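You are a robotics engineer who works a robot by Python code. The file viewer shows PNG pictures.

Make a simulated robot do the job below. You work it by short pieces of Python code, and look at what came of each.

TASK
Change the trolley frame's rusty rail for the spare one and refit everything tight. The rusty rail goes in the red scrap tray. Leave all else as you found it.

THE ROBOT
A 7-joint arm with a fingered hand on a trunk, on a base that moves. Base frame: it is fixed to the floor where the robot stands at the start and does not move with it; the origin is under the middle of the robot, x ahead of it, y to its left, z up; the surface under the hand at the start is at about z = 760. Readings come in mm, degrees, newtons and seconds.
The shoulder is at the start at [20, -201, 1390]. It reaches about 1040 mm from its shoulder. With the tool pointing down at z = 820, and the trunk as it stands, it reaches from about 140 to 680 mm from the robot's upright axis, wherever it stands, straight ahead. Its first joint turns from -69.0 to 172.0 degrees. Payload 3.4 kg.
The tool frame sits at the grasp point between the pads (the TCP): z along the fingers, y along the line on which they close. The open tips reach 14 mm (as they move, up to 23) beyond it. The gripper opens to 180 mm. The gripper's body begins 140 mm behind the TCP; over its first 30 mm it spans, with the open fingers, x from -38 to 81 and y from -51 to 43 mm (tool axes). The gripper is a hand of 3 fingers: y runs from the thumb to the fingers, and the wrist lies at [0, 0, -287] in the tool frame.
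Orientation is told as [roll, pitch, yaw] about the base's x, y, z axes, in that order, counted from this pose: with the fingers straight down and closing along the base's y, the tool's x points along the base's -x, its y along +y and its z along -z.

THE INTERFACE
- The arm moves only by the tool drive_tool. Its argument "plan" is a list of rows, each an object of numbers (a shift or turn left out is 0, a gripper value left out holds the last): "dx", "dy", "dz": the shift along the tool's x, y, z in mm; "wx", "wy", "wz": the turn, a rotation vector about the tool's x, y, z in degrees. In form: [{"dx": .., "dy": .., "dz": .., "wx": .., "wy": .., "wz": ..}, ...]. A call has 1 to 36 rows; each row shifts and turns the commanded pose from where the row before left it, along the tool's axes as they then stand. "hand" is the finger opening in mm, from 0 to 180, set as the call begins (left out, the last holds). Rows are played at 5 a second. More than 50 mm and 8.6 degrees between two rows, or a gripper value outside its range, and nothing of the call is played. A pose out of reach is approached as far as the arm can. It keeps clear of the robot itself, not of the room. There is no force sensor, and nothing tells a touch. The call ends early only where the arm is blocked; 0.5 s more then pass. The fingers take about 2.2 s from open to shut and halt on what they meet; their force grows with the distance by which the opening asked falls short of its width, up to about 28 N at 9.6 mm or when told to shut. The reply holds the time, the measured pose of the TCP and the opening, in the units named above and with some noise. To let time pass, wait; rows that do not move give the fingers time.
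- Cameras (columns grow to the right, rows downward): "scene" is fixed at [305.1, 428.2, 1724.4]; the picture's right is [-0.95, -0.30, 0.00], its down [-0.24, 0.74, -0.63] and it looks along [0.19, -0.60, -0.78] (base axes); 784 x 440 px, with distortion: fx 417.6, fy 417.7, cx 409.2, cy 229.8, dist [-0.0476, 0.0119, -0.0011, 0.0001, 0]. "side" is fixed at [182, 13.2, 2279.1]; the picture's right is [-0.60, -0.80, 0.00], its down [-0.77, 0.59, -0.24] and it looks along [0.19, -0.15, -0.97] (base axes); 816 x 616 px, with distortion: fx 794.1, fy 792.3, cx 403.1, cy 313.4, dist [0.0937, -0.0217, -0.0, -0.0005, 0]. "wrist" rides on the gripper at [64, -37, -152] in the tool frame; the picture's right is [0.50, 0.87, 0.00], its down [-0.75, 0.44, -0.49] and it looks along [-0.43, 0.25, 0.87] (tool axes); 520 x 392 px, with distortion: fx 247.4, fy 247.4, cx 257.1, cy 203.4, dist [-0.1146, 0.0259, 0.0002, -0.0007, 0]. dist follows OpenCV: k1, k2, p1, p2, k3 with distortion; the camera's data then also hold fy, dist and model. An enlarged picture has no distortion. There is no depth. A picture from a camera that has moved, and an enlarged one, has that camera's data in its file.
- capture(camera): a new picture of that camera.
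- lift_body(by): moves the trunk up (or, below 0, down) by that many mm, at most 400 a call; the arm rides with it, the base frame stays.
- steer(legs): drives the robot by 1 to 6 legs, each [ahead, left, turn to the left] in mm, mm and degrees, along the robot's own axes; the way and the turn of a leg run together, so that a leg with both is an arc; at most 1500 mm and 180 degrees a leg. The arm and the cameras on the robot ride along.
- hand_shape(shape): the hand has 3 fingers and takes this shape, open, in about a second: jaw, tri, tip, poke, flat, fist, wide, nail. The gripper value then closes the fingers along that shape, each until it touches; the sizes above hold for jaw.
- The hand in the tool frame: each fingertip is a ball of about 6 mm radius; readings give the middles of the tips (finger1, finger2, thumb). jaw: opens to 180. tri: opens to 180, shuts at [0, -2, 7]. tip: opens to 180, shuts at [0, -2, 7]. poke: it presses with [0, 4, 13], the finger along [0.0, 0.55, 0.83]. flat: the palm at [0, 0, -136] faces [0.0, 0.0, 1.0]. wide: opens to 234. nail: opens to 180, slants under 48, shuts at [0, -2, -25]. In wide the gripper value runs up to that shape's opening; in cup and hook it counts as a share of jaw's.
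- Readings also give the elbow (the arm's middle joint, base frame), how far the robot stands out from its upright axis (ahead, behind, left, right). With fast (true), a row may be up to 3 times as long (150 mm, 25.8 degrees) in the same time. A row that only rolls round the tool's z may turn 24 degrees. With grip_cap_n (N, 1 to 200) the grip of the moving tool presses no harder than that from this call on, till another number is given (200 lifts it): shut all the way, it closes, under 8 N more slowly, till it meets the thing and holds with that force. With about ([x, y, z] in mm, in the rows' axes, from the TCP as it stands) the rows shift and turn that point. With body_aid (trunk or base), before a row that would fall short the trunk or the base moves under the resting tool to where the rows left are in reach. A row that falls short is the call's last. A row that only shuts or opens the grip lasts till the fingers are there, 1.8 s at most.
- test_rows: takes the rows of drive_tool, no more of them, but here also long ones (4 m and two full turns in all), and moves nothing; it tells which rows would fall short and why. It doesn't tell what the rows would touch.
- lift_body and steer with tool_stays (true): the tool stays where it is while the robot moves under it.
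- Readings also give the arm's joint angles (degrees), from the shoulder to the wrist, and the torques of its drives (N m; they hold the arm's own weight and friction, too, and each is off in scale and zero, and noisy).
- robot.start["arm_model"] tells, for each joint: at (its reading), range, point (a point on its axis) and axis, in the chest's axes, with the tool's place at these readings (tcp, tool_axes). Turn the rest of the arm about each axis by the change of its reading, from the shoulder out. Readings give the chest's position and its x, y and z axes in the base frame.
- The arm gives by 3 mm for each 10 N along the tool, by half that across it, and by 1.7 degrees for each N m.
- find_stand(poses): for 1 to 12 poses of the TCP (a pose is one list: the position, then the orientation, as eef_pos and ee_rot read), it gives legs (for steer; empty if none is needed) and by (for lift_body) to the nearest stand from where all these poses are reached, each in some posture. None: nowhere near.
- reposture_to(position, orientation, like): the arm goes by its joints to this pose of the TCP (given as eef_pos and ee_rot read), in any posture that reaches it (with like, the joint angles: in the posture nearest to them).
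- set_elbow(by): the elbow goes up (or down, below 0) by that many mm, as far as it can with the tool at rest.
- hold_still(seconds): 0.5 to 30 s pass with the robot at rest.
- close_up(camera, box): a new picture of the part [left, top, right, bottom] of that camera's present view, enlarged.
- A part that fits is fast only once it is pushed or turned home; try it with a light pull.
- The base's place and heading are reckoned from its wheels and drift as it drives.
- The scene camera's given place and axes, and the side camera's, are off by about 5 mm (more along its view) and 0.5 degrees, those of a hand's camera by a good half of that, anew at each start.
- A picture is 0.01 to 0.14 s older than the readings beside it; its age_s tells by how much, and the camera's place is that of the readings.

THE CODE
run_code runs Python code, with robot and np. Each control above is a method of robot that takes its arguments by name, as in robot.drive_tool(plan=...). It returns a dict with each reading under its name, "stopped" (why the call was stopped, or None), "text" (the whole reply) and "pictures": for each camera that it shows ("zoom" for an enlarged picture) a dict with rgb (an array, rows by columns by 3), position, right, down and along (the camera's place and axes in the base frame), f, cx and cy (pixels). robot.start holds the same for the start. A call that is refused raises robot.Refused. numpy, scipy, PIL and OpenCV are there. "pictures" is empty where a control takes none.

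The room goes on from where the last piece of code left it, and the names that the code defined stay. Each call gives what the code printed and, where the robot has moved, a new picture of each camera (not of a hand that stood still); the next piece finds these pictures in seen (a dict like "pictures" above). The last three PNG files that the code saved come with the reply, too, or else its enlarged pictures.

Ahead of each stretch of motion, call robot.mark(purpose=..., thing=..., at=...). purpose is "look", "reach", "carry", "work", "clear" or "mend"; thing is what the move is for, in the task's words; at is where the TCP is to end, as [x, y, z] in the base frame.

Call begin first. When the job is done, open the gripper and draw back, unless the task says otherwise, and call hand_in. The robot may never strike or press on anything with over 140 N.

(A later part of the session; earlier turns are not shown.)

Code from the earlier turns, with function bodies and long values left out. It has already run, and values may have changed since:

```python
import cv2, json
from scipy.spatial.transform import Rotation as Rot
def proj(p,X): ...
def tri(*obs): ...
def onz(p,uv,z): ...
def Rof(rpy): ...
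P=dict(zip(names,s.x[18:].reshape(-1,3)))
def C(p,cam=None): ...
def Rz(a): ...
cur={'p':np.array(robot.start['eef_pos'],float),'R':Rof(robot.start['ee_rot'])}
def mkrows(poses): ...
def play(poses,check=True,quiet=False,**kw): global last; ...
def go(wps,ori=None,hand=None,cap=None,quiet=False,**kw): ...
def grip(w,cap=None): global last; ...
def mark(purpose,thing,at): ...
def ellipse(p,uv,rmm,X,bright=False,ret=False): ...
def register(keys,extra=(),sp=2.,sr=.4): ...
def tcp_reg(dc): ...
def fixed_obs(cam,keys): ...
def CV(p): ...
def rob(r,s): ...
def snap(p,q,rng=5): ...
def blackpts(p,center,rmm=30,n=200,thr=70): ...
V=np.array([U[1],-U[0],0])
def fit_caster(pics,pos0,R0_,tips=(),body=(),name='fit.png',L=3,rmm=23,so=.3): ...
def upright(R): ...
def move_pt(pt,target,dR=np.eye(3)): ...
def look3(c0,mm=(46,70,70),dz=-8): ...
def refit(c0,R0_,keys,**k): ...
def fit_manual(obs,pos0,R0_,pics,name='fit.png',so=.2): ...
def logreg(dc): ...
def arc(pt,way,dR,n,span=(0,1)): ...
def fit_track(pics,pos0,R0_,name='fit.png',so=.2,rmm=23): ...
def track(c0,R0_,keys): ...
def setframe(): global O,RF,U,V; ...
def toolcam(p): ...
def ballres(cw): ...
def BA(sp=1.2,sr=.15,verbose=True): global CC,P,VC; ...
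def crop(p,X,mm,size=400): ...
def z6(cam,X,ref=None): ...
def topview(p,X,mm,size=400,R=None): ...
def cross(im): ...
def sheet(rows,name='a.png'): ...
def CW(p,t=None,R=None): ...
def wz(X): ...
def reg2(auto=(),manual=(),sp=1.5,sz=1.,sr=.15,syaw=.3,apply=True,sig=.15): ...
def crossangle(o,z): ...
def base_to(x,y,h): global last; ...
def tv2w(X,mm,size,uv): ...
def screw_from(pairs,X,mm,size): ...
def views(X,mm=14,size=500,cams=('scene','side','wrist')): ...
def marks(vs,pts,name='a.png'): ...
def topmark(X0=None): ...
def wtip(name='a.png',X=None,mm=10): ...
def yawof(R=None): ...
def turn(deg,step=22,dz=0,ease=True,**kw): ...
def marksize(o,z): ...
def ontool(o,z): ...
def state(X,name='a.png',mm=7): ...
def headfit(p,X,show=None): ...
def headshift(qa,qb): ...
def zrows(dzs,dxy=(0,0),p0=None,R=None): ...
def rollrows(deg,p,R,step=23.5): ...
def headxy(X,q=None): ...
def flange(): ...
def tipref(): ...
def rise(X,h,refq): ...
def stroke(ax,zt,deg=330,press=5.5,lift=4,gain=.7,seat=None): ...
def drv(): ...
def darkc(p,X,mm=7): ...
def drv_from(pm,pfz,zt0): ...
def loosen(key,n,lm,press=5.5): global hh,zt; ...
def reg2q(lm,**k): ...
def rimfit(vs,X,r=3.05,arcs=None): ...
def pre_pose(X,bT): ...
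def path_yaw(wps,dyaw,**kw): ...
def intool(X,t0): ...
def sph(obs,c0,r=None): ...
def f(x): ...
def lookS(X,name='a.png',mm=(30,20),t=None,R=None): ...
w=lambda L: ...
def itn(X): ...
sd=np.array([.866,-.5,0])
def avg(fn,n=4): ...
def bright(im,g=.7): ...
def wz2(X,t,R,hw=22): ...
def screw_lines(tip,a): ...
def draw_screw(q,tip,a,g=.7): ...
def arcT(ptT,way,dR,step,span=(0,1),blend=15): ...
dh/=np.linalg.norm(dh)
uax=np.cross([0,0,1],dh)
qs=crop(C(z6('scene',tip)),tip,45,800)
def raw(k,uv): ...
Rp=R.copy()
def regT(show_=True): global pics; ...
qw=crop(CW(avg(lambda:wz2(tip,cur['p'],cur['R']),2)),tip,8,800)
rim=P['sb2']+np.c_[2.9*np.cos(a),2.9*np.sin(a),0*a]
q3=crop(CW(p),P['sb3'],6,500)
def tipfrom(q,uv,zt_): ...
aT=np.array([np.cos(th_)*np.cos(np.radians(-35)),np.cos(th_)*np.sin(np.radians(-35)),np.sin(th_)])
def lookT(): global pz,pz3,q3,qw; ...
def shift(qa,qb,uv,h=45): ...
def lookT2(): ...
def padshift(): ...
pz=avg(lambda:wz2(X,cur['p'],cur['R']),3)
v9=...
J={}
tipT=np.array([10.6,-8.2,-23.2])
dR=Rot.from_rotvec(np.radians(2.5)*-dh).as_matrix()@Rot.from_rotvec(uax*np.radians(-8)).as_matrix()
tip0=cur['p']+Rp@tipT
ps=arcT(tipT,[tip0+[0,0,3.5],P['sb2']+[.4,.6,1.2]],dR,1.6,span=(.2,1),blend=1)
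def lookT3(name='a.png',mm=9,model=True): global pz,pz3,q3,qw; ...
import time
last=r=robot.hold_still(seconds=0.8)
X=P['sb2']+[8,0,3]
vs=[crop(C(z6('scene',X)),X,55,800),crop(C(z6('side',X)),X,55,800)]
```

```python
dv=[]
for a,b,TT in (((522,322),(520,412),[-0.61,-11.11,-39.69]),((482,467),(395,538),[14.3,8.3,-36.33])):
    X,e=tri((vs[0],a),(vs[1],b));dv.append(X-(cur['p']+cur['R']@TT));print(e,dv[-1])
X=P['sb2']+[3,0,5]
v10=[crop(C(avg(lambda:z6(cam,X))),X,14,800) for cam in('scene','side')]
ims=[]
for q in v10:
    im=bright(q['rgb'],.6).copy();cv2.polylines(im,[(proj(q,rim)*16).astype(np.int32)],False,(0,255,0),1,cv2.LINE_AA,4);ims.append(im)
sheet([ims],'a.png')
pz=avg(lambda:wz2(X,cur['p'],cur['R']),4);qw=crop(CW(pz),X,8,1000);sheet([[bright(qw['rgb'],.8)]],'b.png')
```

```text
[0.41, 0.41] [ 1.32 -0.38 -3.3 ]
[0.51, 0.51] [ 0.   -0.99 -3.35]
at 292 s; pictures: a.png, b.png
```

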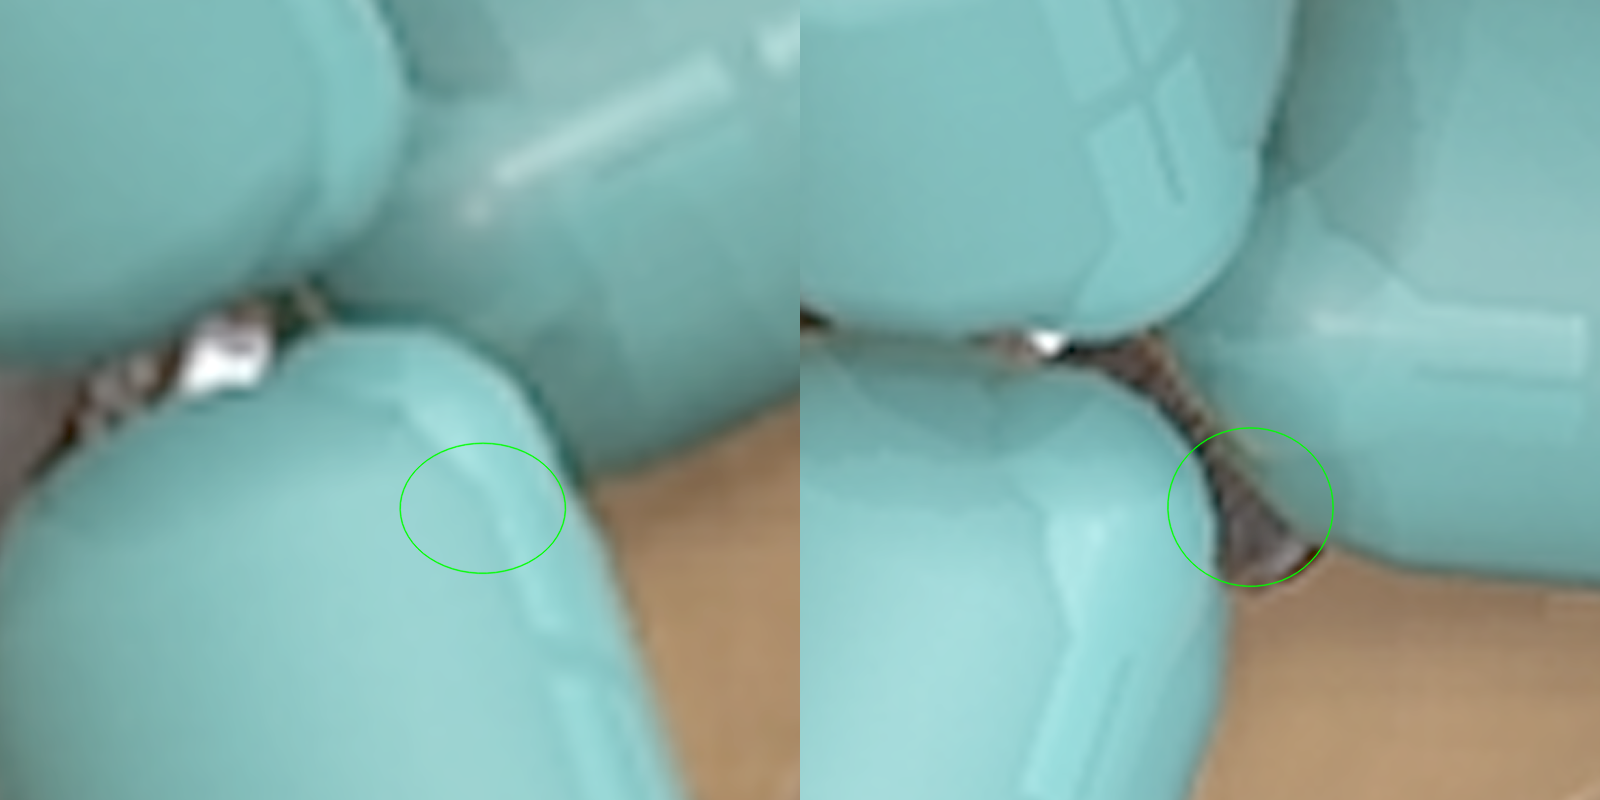

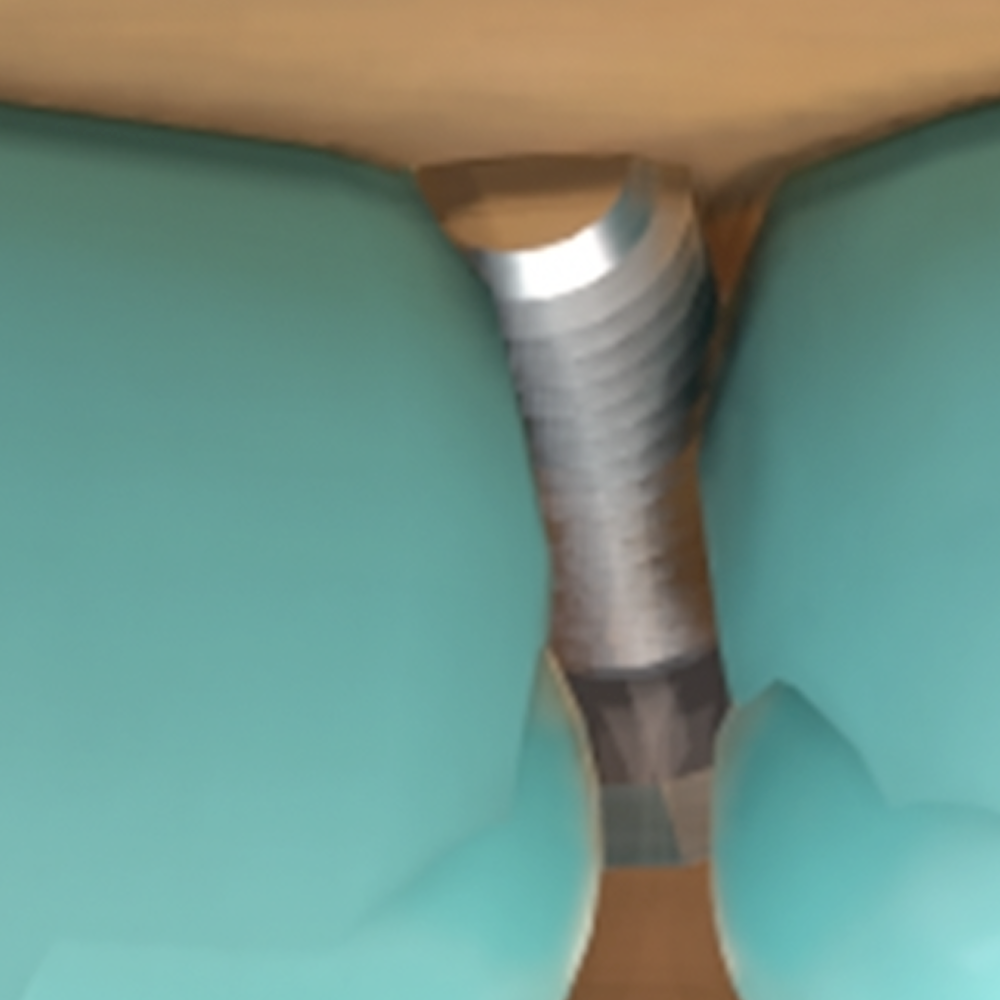

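```python
Rj=Rof([0,0,-24])
mark('mend','right screw lying on the small block',[532,-275,868])
bT=np.array([0,0,-26.]);b0=cur['p']+cur['R']@bT
dR=Rj@cur['R'].T
ps=arcT(bT,[b0+[-14,0,14],b0+[-14,0,50],[531,-275,868+26]],dR,22,span=(.15,1),blend=12)
play(ps)
last=r=robot.hand_shape(shape='jaw')
robot.capture(camera='wrist')
t,R=reg2(['sb3','sb4','cb4','sp1'],sp=3,sz=3,apply=False)
X=P['sb2']+[5,0,3]
vs=[crop(C(avg(lambda:z6('scene',X))),X,16,800),crop(CW(avg(lambda:wz2(X,t,R)),t,R),X,16,800)]
sheet([[q['rgb'] for q in vs]],'a.png')
```

```text
t 294.7 pos [ 531.3 -270.8  865.2] d [ 0.3  4.2 -2.8] rot [-0.1, 0.4, -23.9] w 4.7 stop None
   q [84.3, 51.2, -120.5, 108.5, 73.6, -58.9, -2.9] tq [13.75, 1.05, 8.82, 0.31, -0.78, -0.18, -0.05] chest [31.5, -11.6, 1390.8]
skip sp1
reg [-1.58 -0.22 -3.08  0.03  0.03 -0.  ] res [ 0.03  0.02 -0.05 -0.    0.03 -0.03] -> [ 529.42 -275.22  864.92] [  0.01   0.04 -24.  ]
at 296 s; pictures: scene, wrist, side, a.png
```

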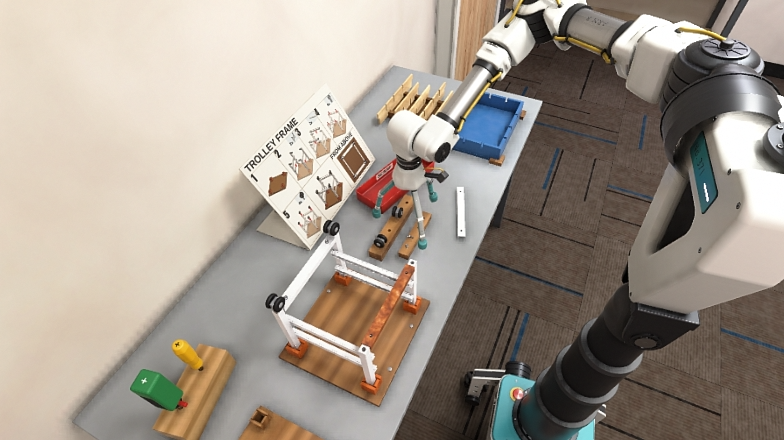

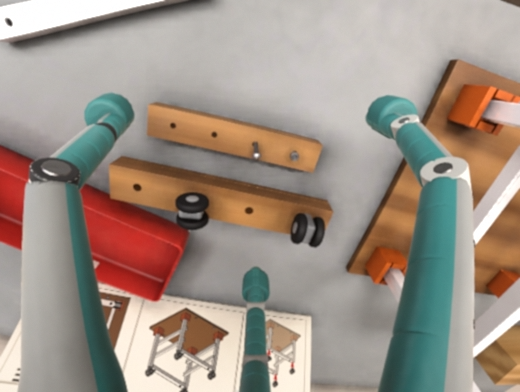

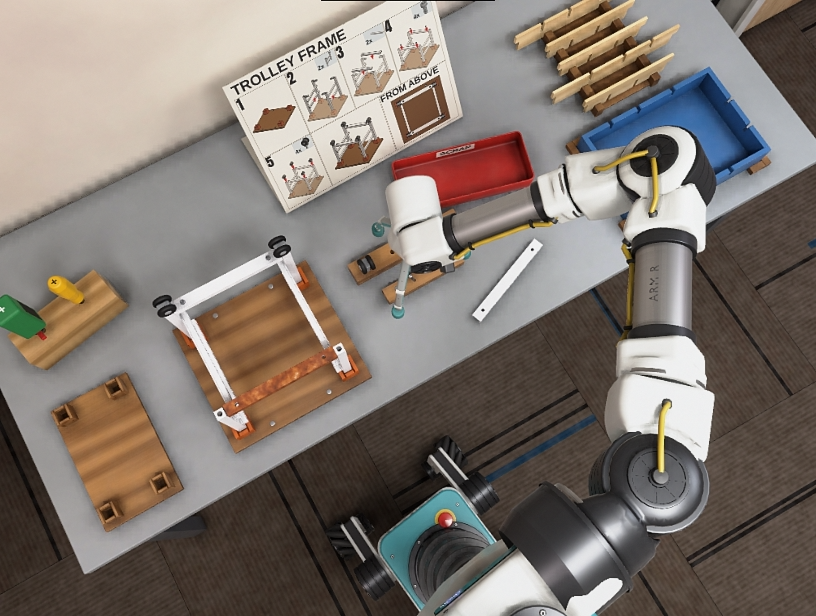

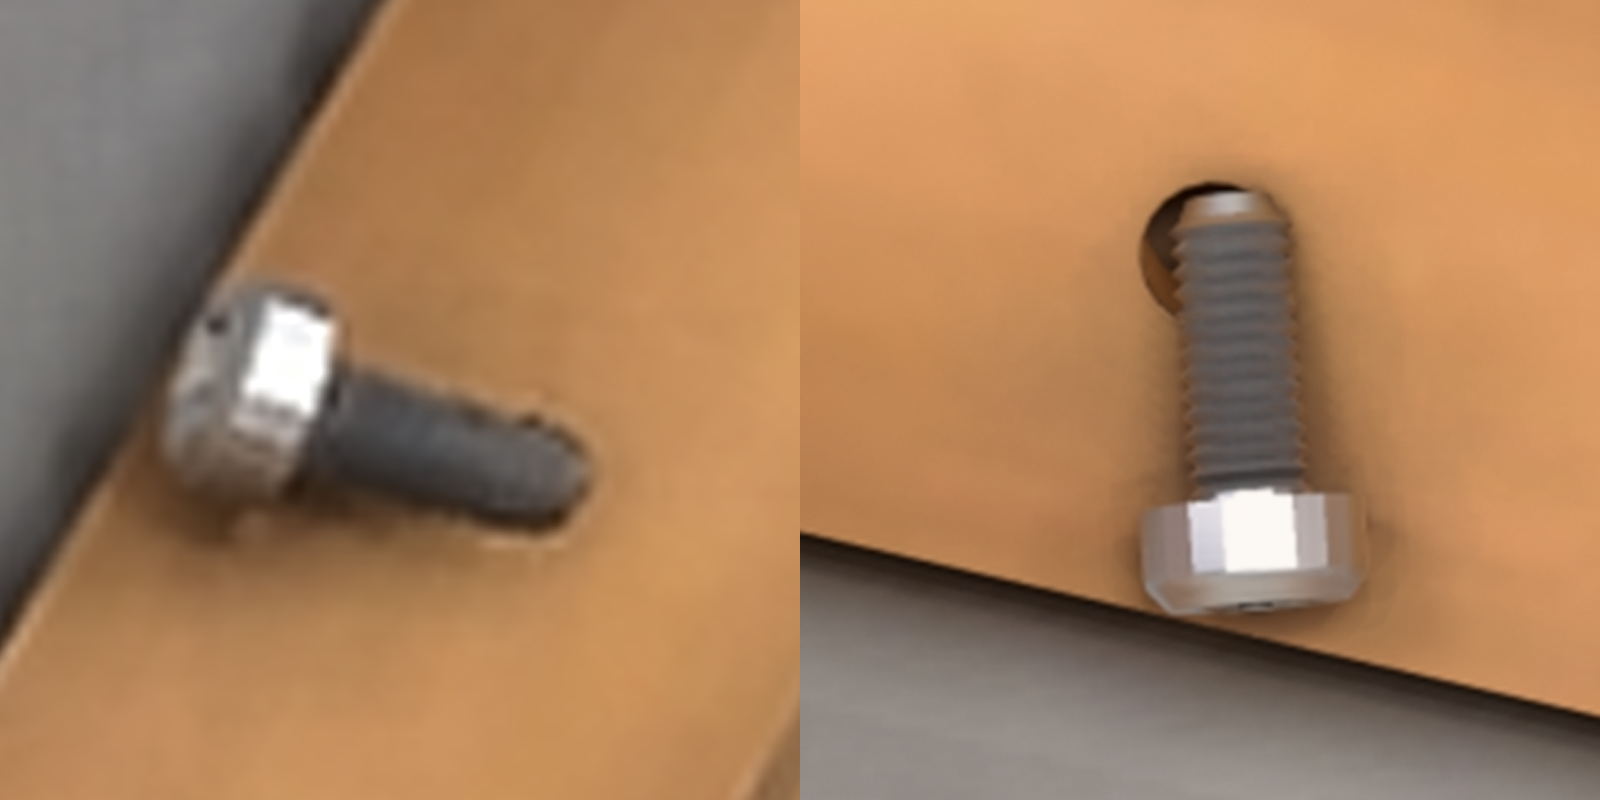

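```python
cur['p']=t.copy();cur['R']=Rj.copy()
hd,e=tri((vs[0],(202,387)),(vs[1],(455,602)));print('head top',hd-P['sb2'],e)
tp,e=tri((vs[0],(572,484)),(vs[1],(428,192)));print('tip',tp-P['sb2'],e)
ax=tp-hd;L=np.linalg.norm(ax);ax/=L;print(L,np.degrees(np.arctan2(ax[1],ax[0])),np.degrees(np.arcsin(ax[2])))
sheet([[draw_screw(q,tp,ax,1.) for q in vs]],'a.png')
e1=onz(vs[1],(0,535),782.1);e2=onz(vs[1],(800,716),782.1);print('far edge',e1-P['sb2'],e2-P['sb2'],(e1-P['sb2'])@V,(e2-P['sb2'])@V)
```

```text
head top [12.46  2.99  4.69] [0.11, 0.11]
tip [-2.48  0.3   0.4 ] [0.22, 0.22]
15.769669550706224 -169.79220572605286 -15.764552952922852
far edge [ 13.26 -15.68  -0.03] [17.58 17.95 -0.03] 15.189281060424909 15.097895809523433
at 296 s; pictures: a.png
```

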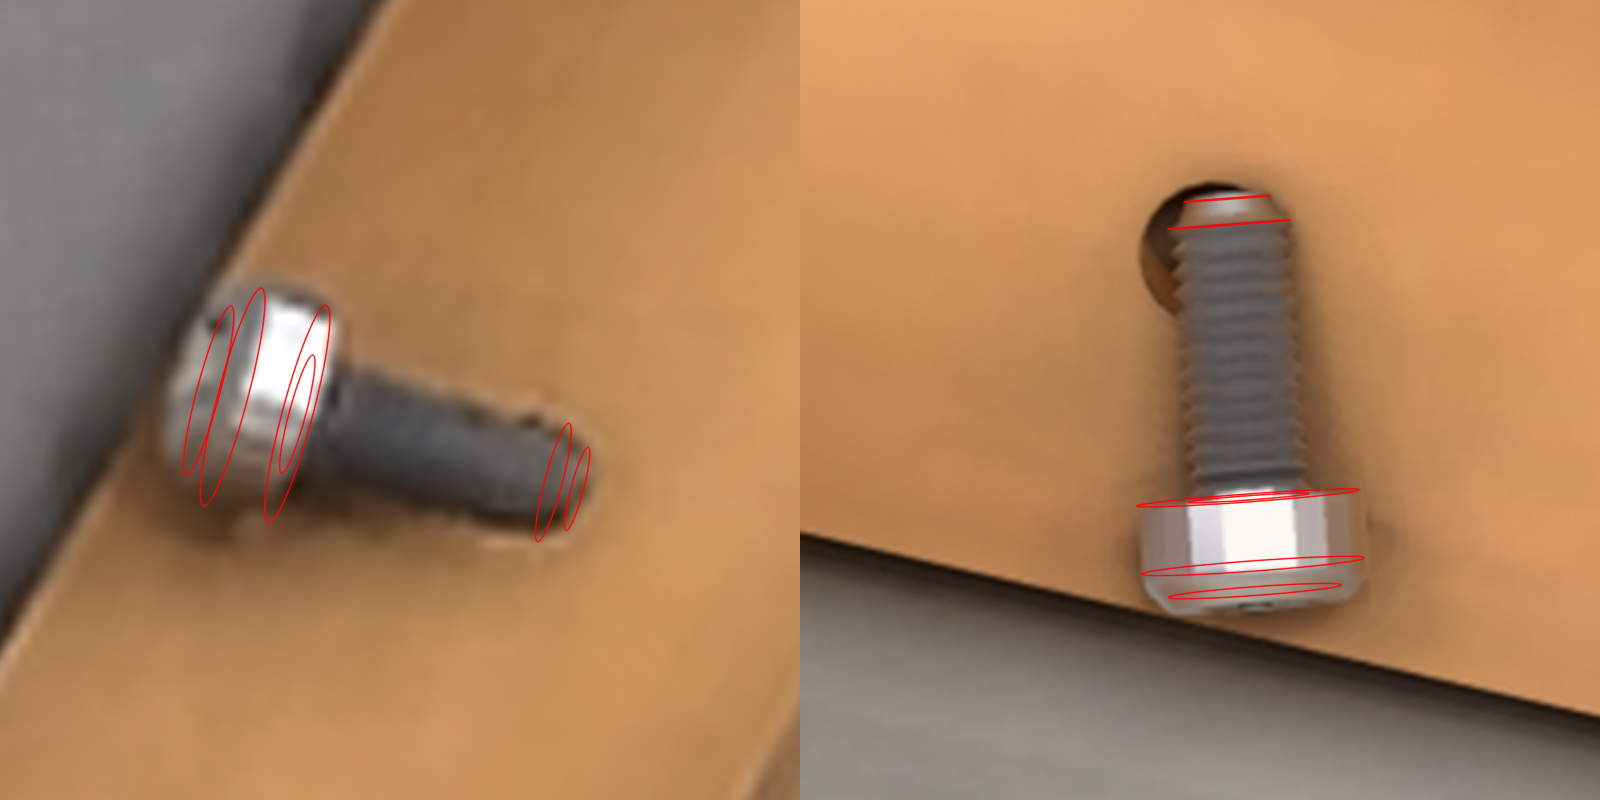

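```python
hc=hd+ax*2.0;Rj=Rof([0,0,-19.8])
tgJ=np.r_[(hc+ax*0.3)[:2]-0.4*Rj[:2,1],0]
mark('mend','right screw lying on the small block',tgJ+[0,0,793])
go([tgJ+[0,0,825],tgJ+[0,0,797]],Rj,hand=17,step=7.5,blend=15,rotspan=(0,.6));print(last['fingertips'])
LB=['sb3','sb4','cb4','cb2']
t,R=reg2(LB,apply=False)
vs=lookS(hc+[0,0,2],mm=(22,18),t=t,R=R)
```

```text
t 298.7 pos [ 535.6 -270.4  797.8] d [2.01 3.45 0.8 ] rot [-0.4, 0.2, -19.4] w 17.3 stop None
   q [77.5, 46.4, -121.9, 100.1, 70.6, -52.8, -7.4] tq [13.35, 2.75, 8.16, 0.43, -0.86, 0.01, -0.02] chest [30.3, -12.5, 1391.5]
[[11.8, 6.2, 6.7], [-11.9, 6.1, 6.5], [-0.2, -14.2, 7.5]]
bad cb4 3.85
reg [ 0.35 -0.88  0.07 -0.07  0.07  0.2 ] res [ 0.09  0.11 -0.11 -0.02  0.02 -0.09] -> [ 533.94 -274.73  797.07] [ -0.09   0.04 -19.6 ]
at 299 s; pictures: scene, wrist, side, a.png
```

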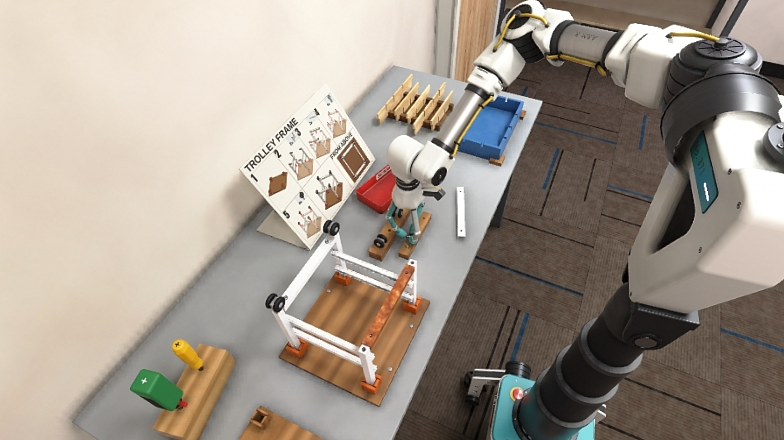

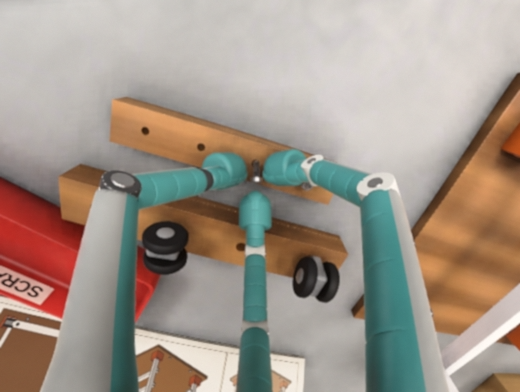

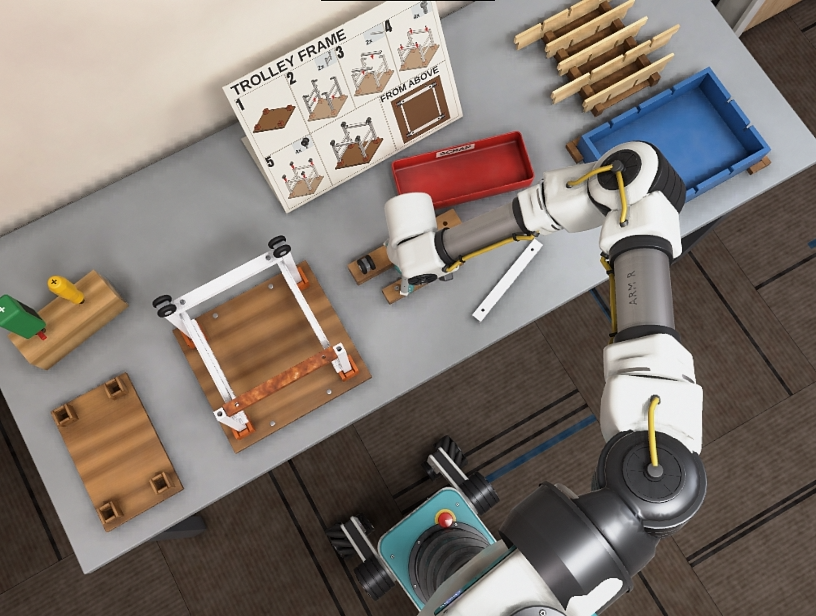

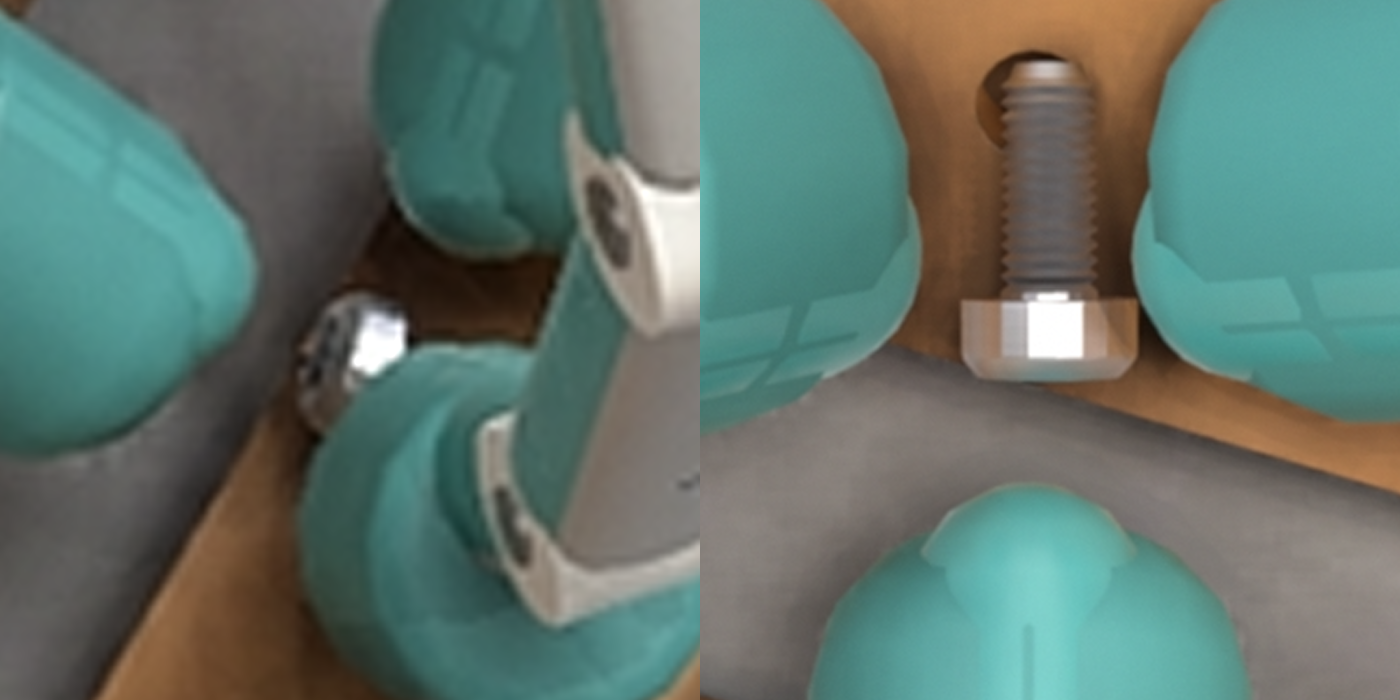

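```python
LB=['sb3','sb4']
cur['p']=t.copy()
go([np.r_[t[:2]+[-.45,1.15],792.6]],Rj,step=3)
t,R=reg2(LB,apply=False)
grip(4.5,cap=5)
t,R=reg2(LB,apply=False)
vs=lookS(hc+[0,0,2],mm=(22,18),t=t,R=R)
```

```text
t 299.4 pos [ 535.2 -269.3  794.6] d [1.71 4.28 2.  ] rot [-0.4, 0.2, -19.4] w 16.9 stop None
   q [77.1, 46.1, -121.8, 99.6, 70.5, -52.6, -7.4] tq [12.64, 2.12, 7.7, 0.15, -0.73, 0.22, -0.03] chest [29.9, -12.3, 1391.6]
reg [ 0.75 -0.26  1.28 -0.05  0.01  0.06] res [ 0.1   0.02 -0.1   0.  ] -> [ 534.23 -273.84  793.88] [ -0.05  -0.01 -19.74]
t 300.3 pos [ 535.4 -269.5  793.4] d [1.91 4.08 0.8 ] rot [-0.5, 0.1, -19.4] w 7.6 stop None
   q [77.0, 46.0, -121.8, 99.5, 70.4, -52.6, -7.3] tq [13.28, 3.17, 7.44, 1.2, -0.67, 0.18, 0.05] chest [29.8, -12.4, 1391.5]
   tips [[7.1, 2.8, 6.4], [-6.8, 3.3, 5.2], [0.3, -8.3, 6.3]]
reg [ 0.6   0.02  0.76 -0.03  0.01  0.06] res [ 0.06  0.   -0.06  0.01] -> [ 534.08 -273.56  793.36] [ -0.03  -0.01 -19.74]
at 300 s; pictures: scene, wrist, side, a.png
```

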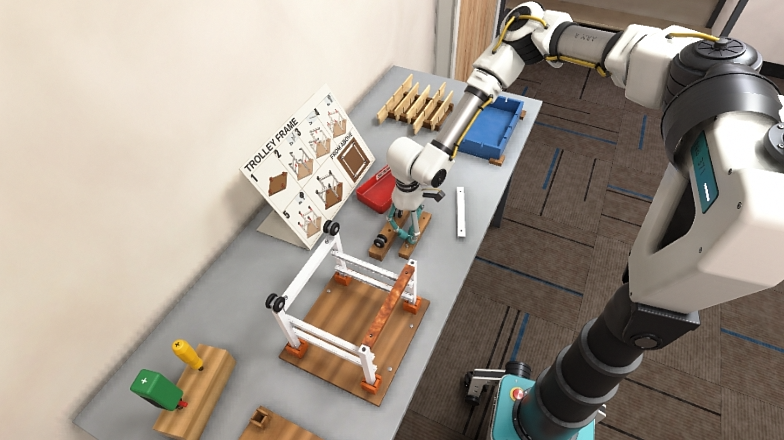

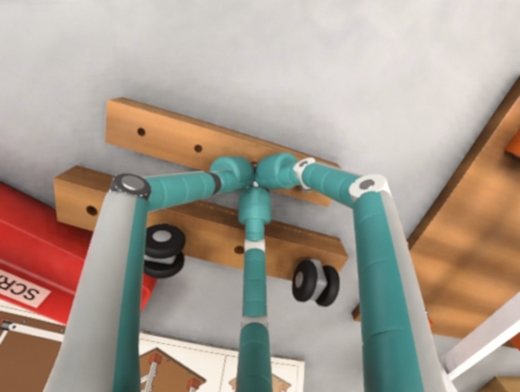

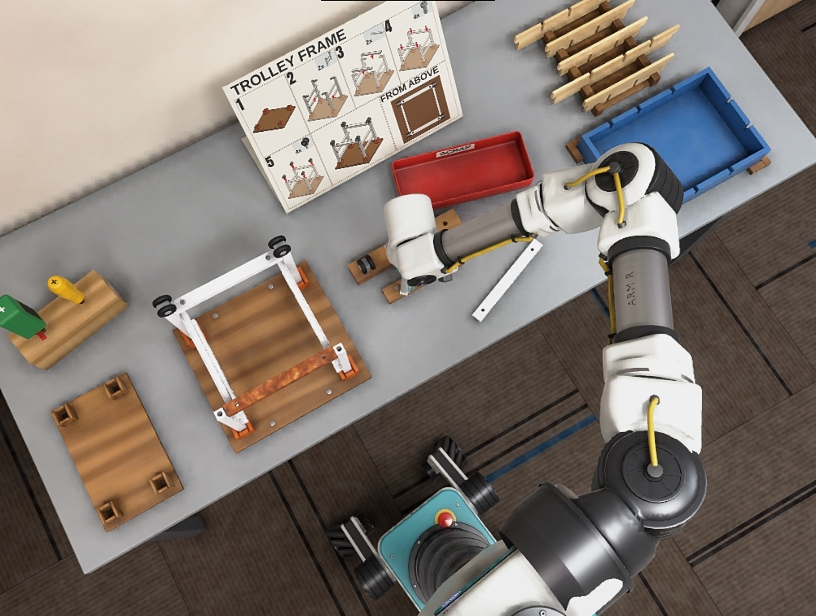

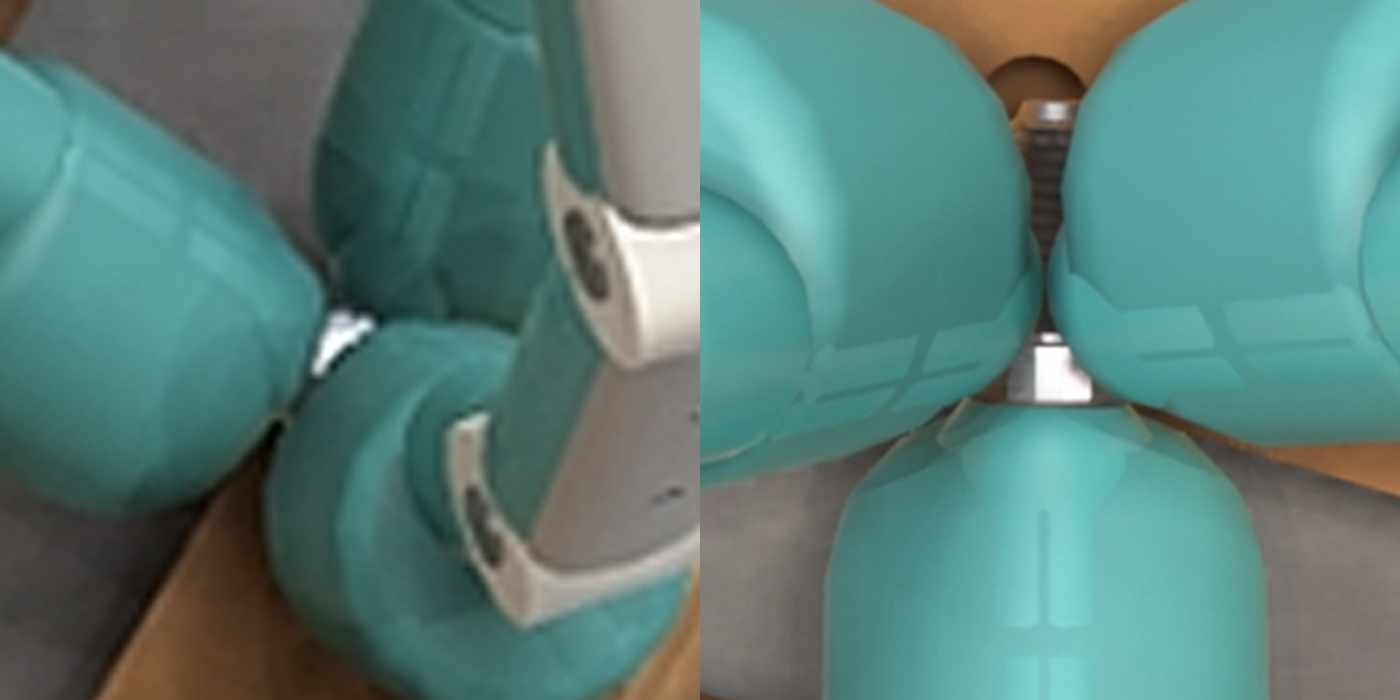

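```python
tp=onz(vs[1],(350,102),P['sb2'][2]+.6);tipT=R.T@(tp-t);print(tp-P['sb2'],tipT,tipT@sd)
th_=np.radians(18);aT=np.array([np.cos(th_)*np.cos(np.radians(-29)),np.cos(th_)*np.sin(np.radians(-29)),np.sin(th_)])
cur['p']=t-[.3,0,.6];cur['R']=Rof([0,0,-19.75])
dh=cur['R']@sd;dh[2]=0;dh/=np.linalg.norm(dh);uax=np.cross([0,0,1],dh)
def swing(deg,target,n):
    p0,R0_=cur['p'].copy(),cur['R'].copy();a=p0+R0_@tipT;w=np.minimum(1,np.minimum((np.arange(n)+1)/1.5,(n-np.arange(n))/1.5));f=np.cumsum(w)/w.sum();out=[]
    for k in f:
        Rk=Rot.from_rotvec(uax*np.radians(deg*k)).as_matrix()@R0_;out.append((a+(target-a)*k-Rk@tipT,Rk))
    return out
mark('mend','right screw, to stand it in the small block',P['sb2']+[0,0,10])
play(swing(22,P['sb2']+[-1.2,.1,.7],4));print(last['fingertips'])
def lookJ(lm,mm=10):
    global t,R,qw,qs,pz
    t,R=reg2(lm,sp=2,sz=2,sr=.2,apply=False,sig=.1)
    X=P['sb2']+[3,0,4];pz=avg(lambda:wz2(X,t,R),3);qw=crop(CW(pz,t,R),X,mm,850);qs=crop(C(z6('scene',X)),X,22,850)
    im=draw_screw(qw,t+R@tipT,R@aT,.6);cv2.polylines(im,[(proj(qw,rim)*16).astype(np.int32)],False,(0,255,0),1,cv2.LINE_AA,4)
    sheet([[qs['rgb'],im]],'a.png');print('nominal tip',t+R@tipT-P['sb2'])
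lookJ(['sb3','sb4'])
```

```text
[-0.62  0.63  0.6 ] [ 9.97 -5.57 10.64] 11.41765729880606
t 301.8 pos [ 532.3 -268.6  796.1] d [ 3.53  6.36 -0.87] rot [10.9, -18.5, -21.5] w 6.4 stop None
   q [65.8, 58.2, -120.4, 110.4, 24.4, -43.1, 19.4] tq [10.02, 7.29, 7.66, 3.08, -1.03, 0.21, 0.03] chest [31.8, -12.3, 1392.2]
[[6.3, 3.2, 6.2], [-7.0, 3.7, 7.2], [-0.2, -6.3, 6.0]]
reg [ 0.16  1.33  0.48 -0.    0.   -0.01] res [ 0.01  0.   -0.   -0.  ] -> [ 528.92 -273.63  797.45] [ 11.42 -18.93 -21.67]
nominal tip [-1.05  1.43  1.18]
at 302 s; pictures: scene, wrist, side, a.png
```

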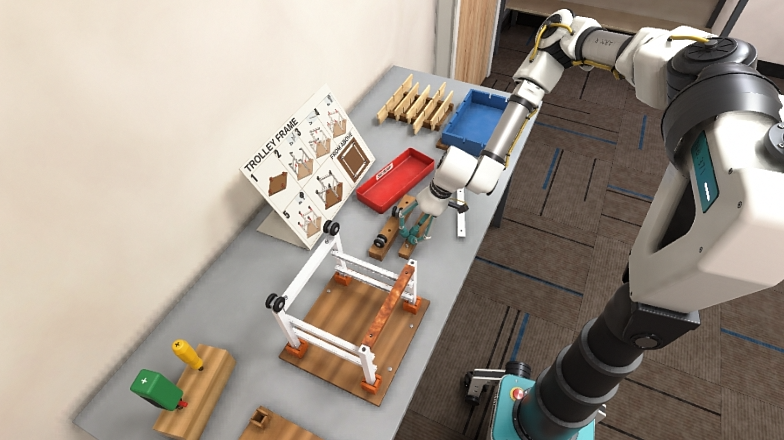

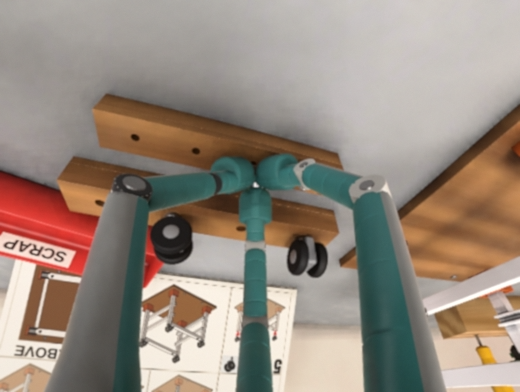

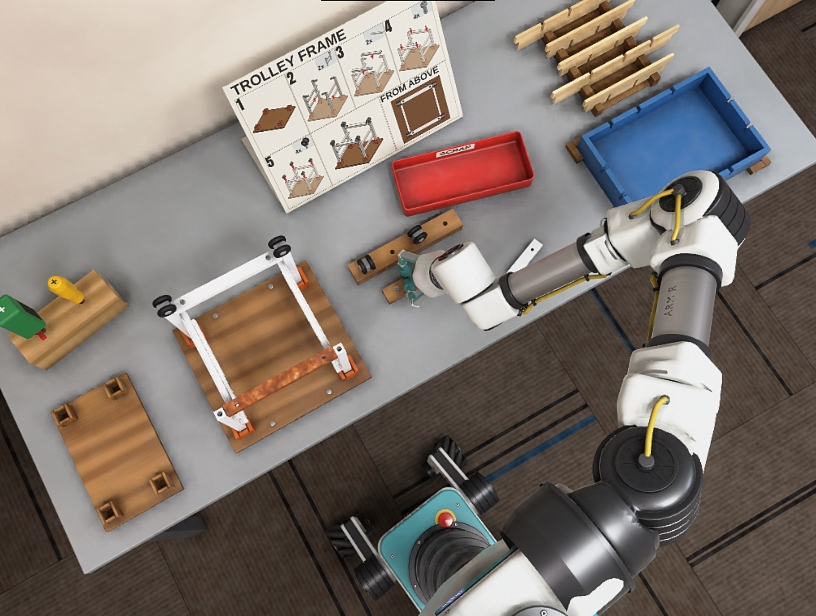

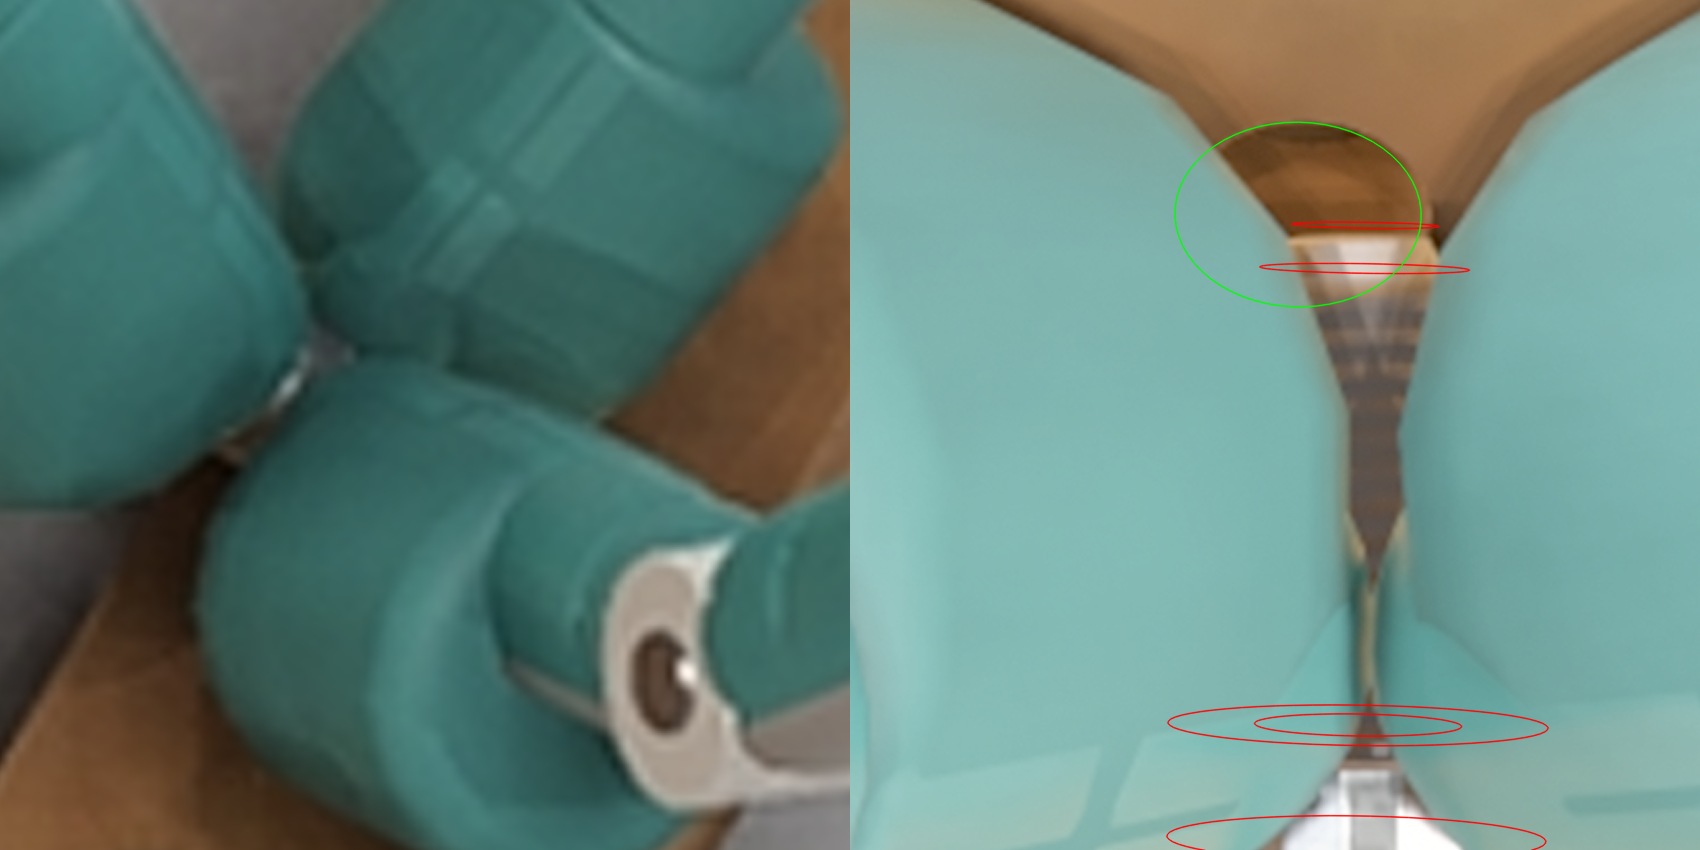

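```python
cur['p']=t.copy();cur['R']=R.copy()
play(swing(22,P['sb2']+[-1.0,-.2,.3],4));print(last['fingertips'])
lookJ(['sb3','sb4'],mm=10)
```

```text
t 303.3 pos [ 524.9 -272.6  798.9] d [1.62 3.68 0.89] rot [25.1, -36.6, -28.0] w 6.2 stop None
   q [41.9, 63.5, -106.1, 104.3, -27.2, -38.2, 49.7] tq [6.02, 14.38, 5.84, 3.39, -0.59, -0.14, 0.02] chest [29.7, -13.4, 1391.4]
[[5.6, 4.6, 5.6], [-7.0, 3.7, 7.2], [-0.5, -5.7, 6.0]]
reg [ 0.53 -1.31  0.98 -0.09  0.01  0.11] res [ 0.   -0.03 -0.    0.03] -> [ 523.81 -277.59  799.  ] [ 25.67 -37.02 -28.34]
nominal tip [-0.47 -1.53  1.28]
at 303 s; pictures: scene, wrist, side, a.png
```

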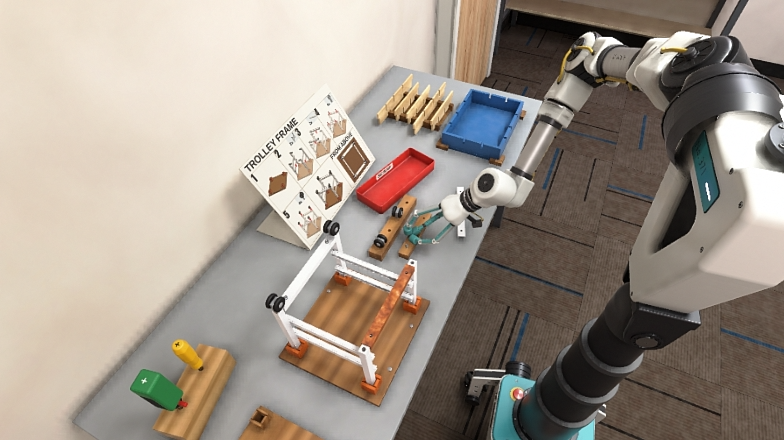

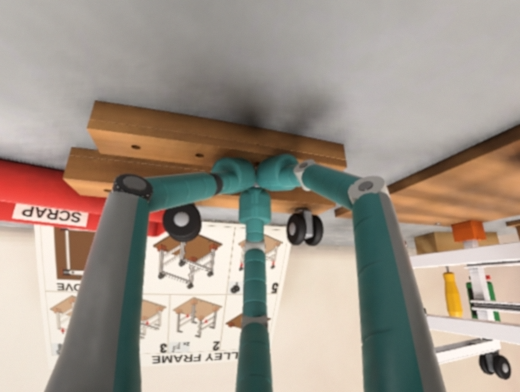

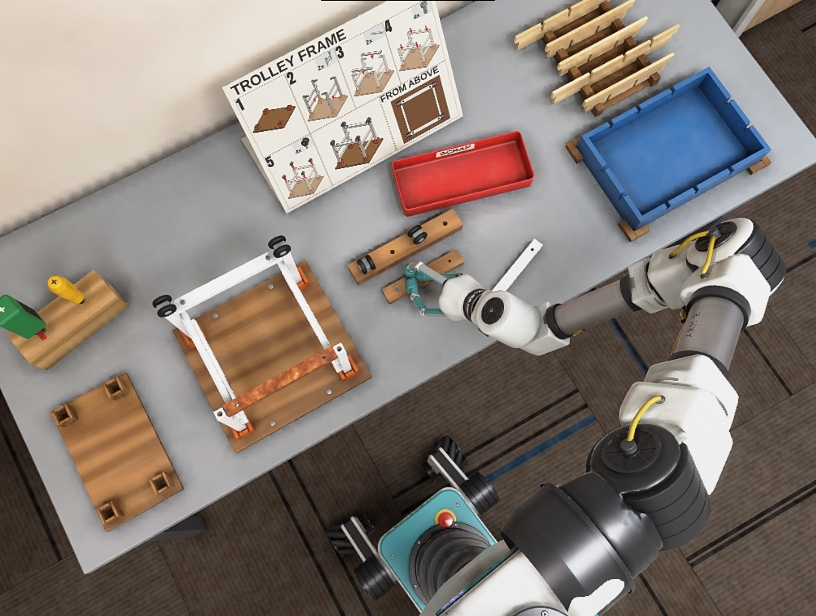

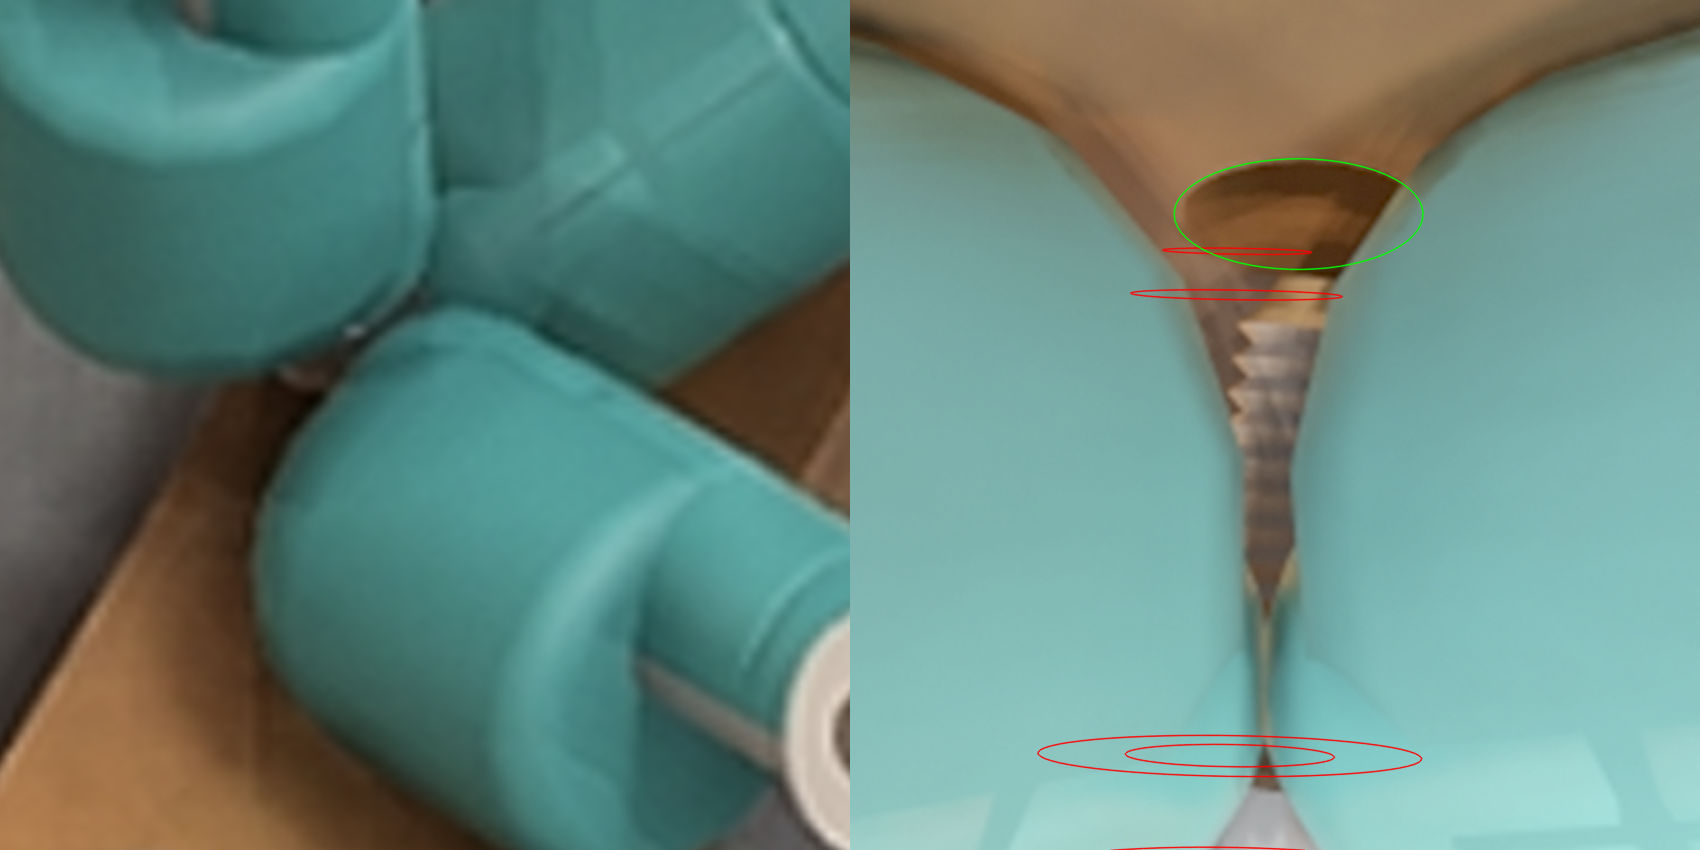

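```python
X=P['sb2']+[2,0,3];pz=avg(lambda:wz2(X,t,R),6);qa=crop(CW(pz,t,R),X,4.5,900)
X2=P['sb2']+[7,0,12];pz=avg(lambda:wz2(X2,t,R),4);qb=crop(CW(pz,t,R),X2,5,900)
sheet([[bright(qa['rgb'],.55),bright(qb['rgb'],.6)]],'a.png')
X=P['sb2']+[4,0,7]
v10=[crop(C(avg(lambda:z6(cam,X))),X,14,800) for cam in('scene','side')]
ims=[]
for q in v10:
    im=draw_screw(q,t+R@tipT,R@aT,.55);cv2.polylines(im,[(proj(q,rim)*16).astype(np.int32)],False,(0,255,0),1,cv2.LINE_AA,4);ims.append(im)
sheet([ims],'b.png')
```

```text
at 303 s; pictures: a.png, b.png
```

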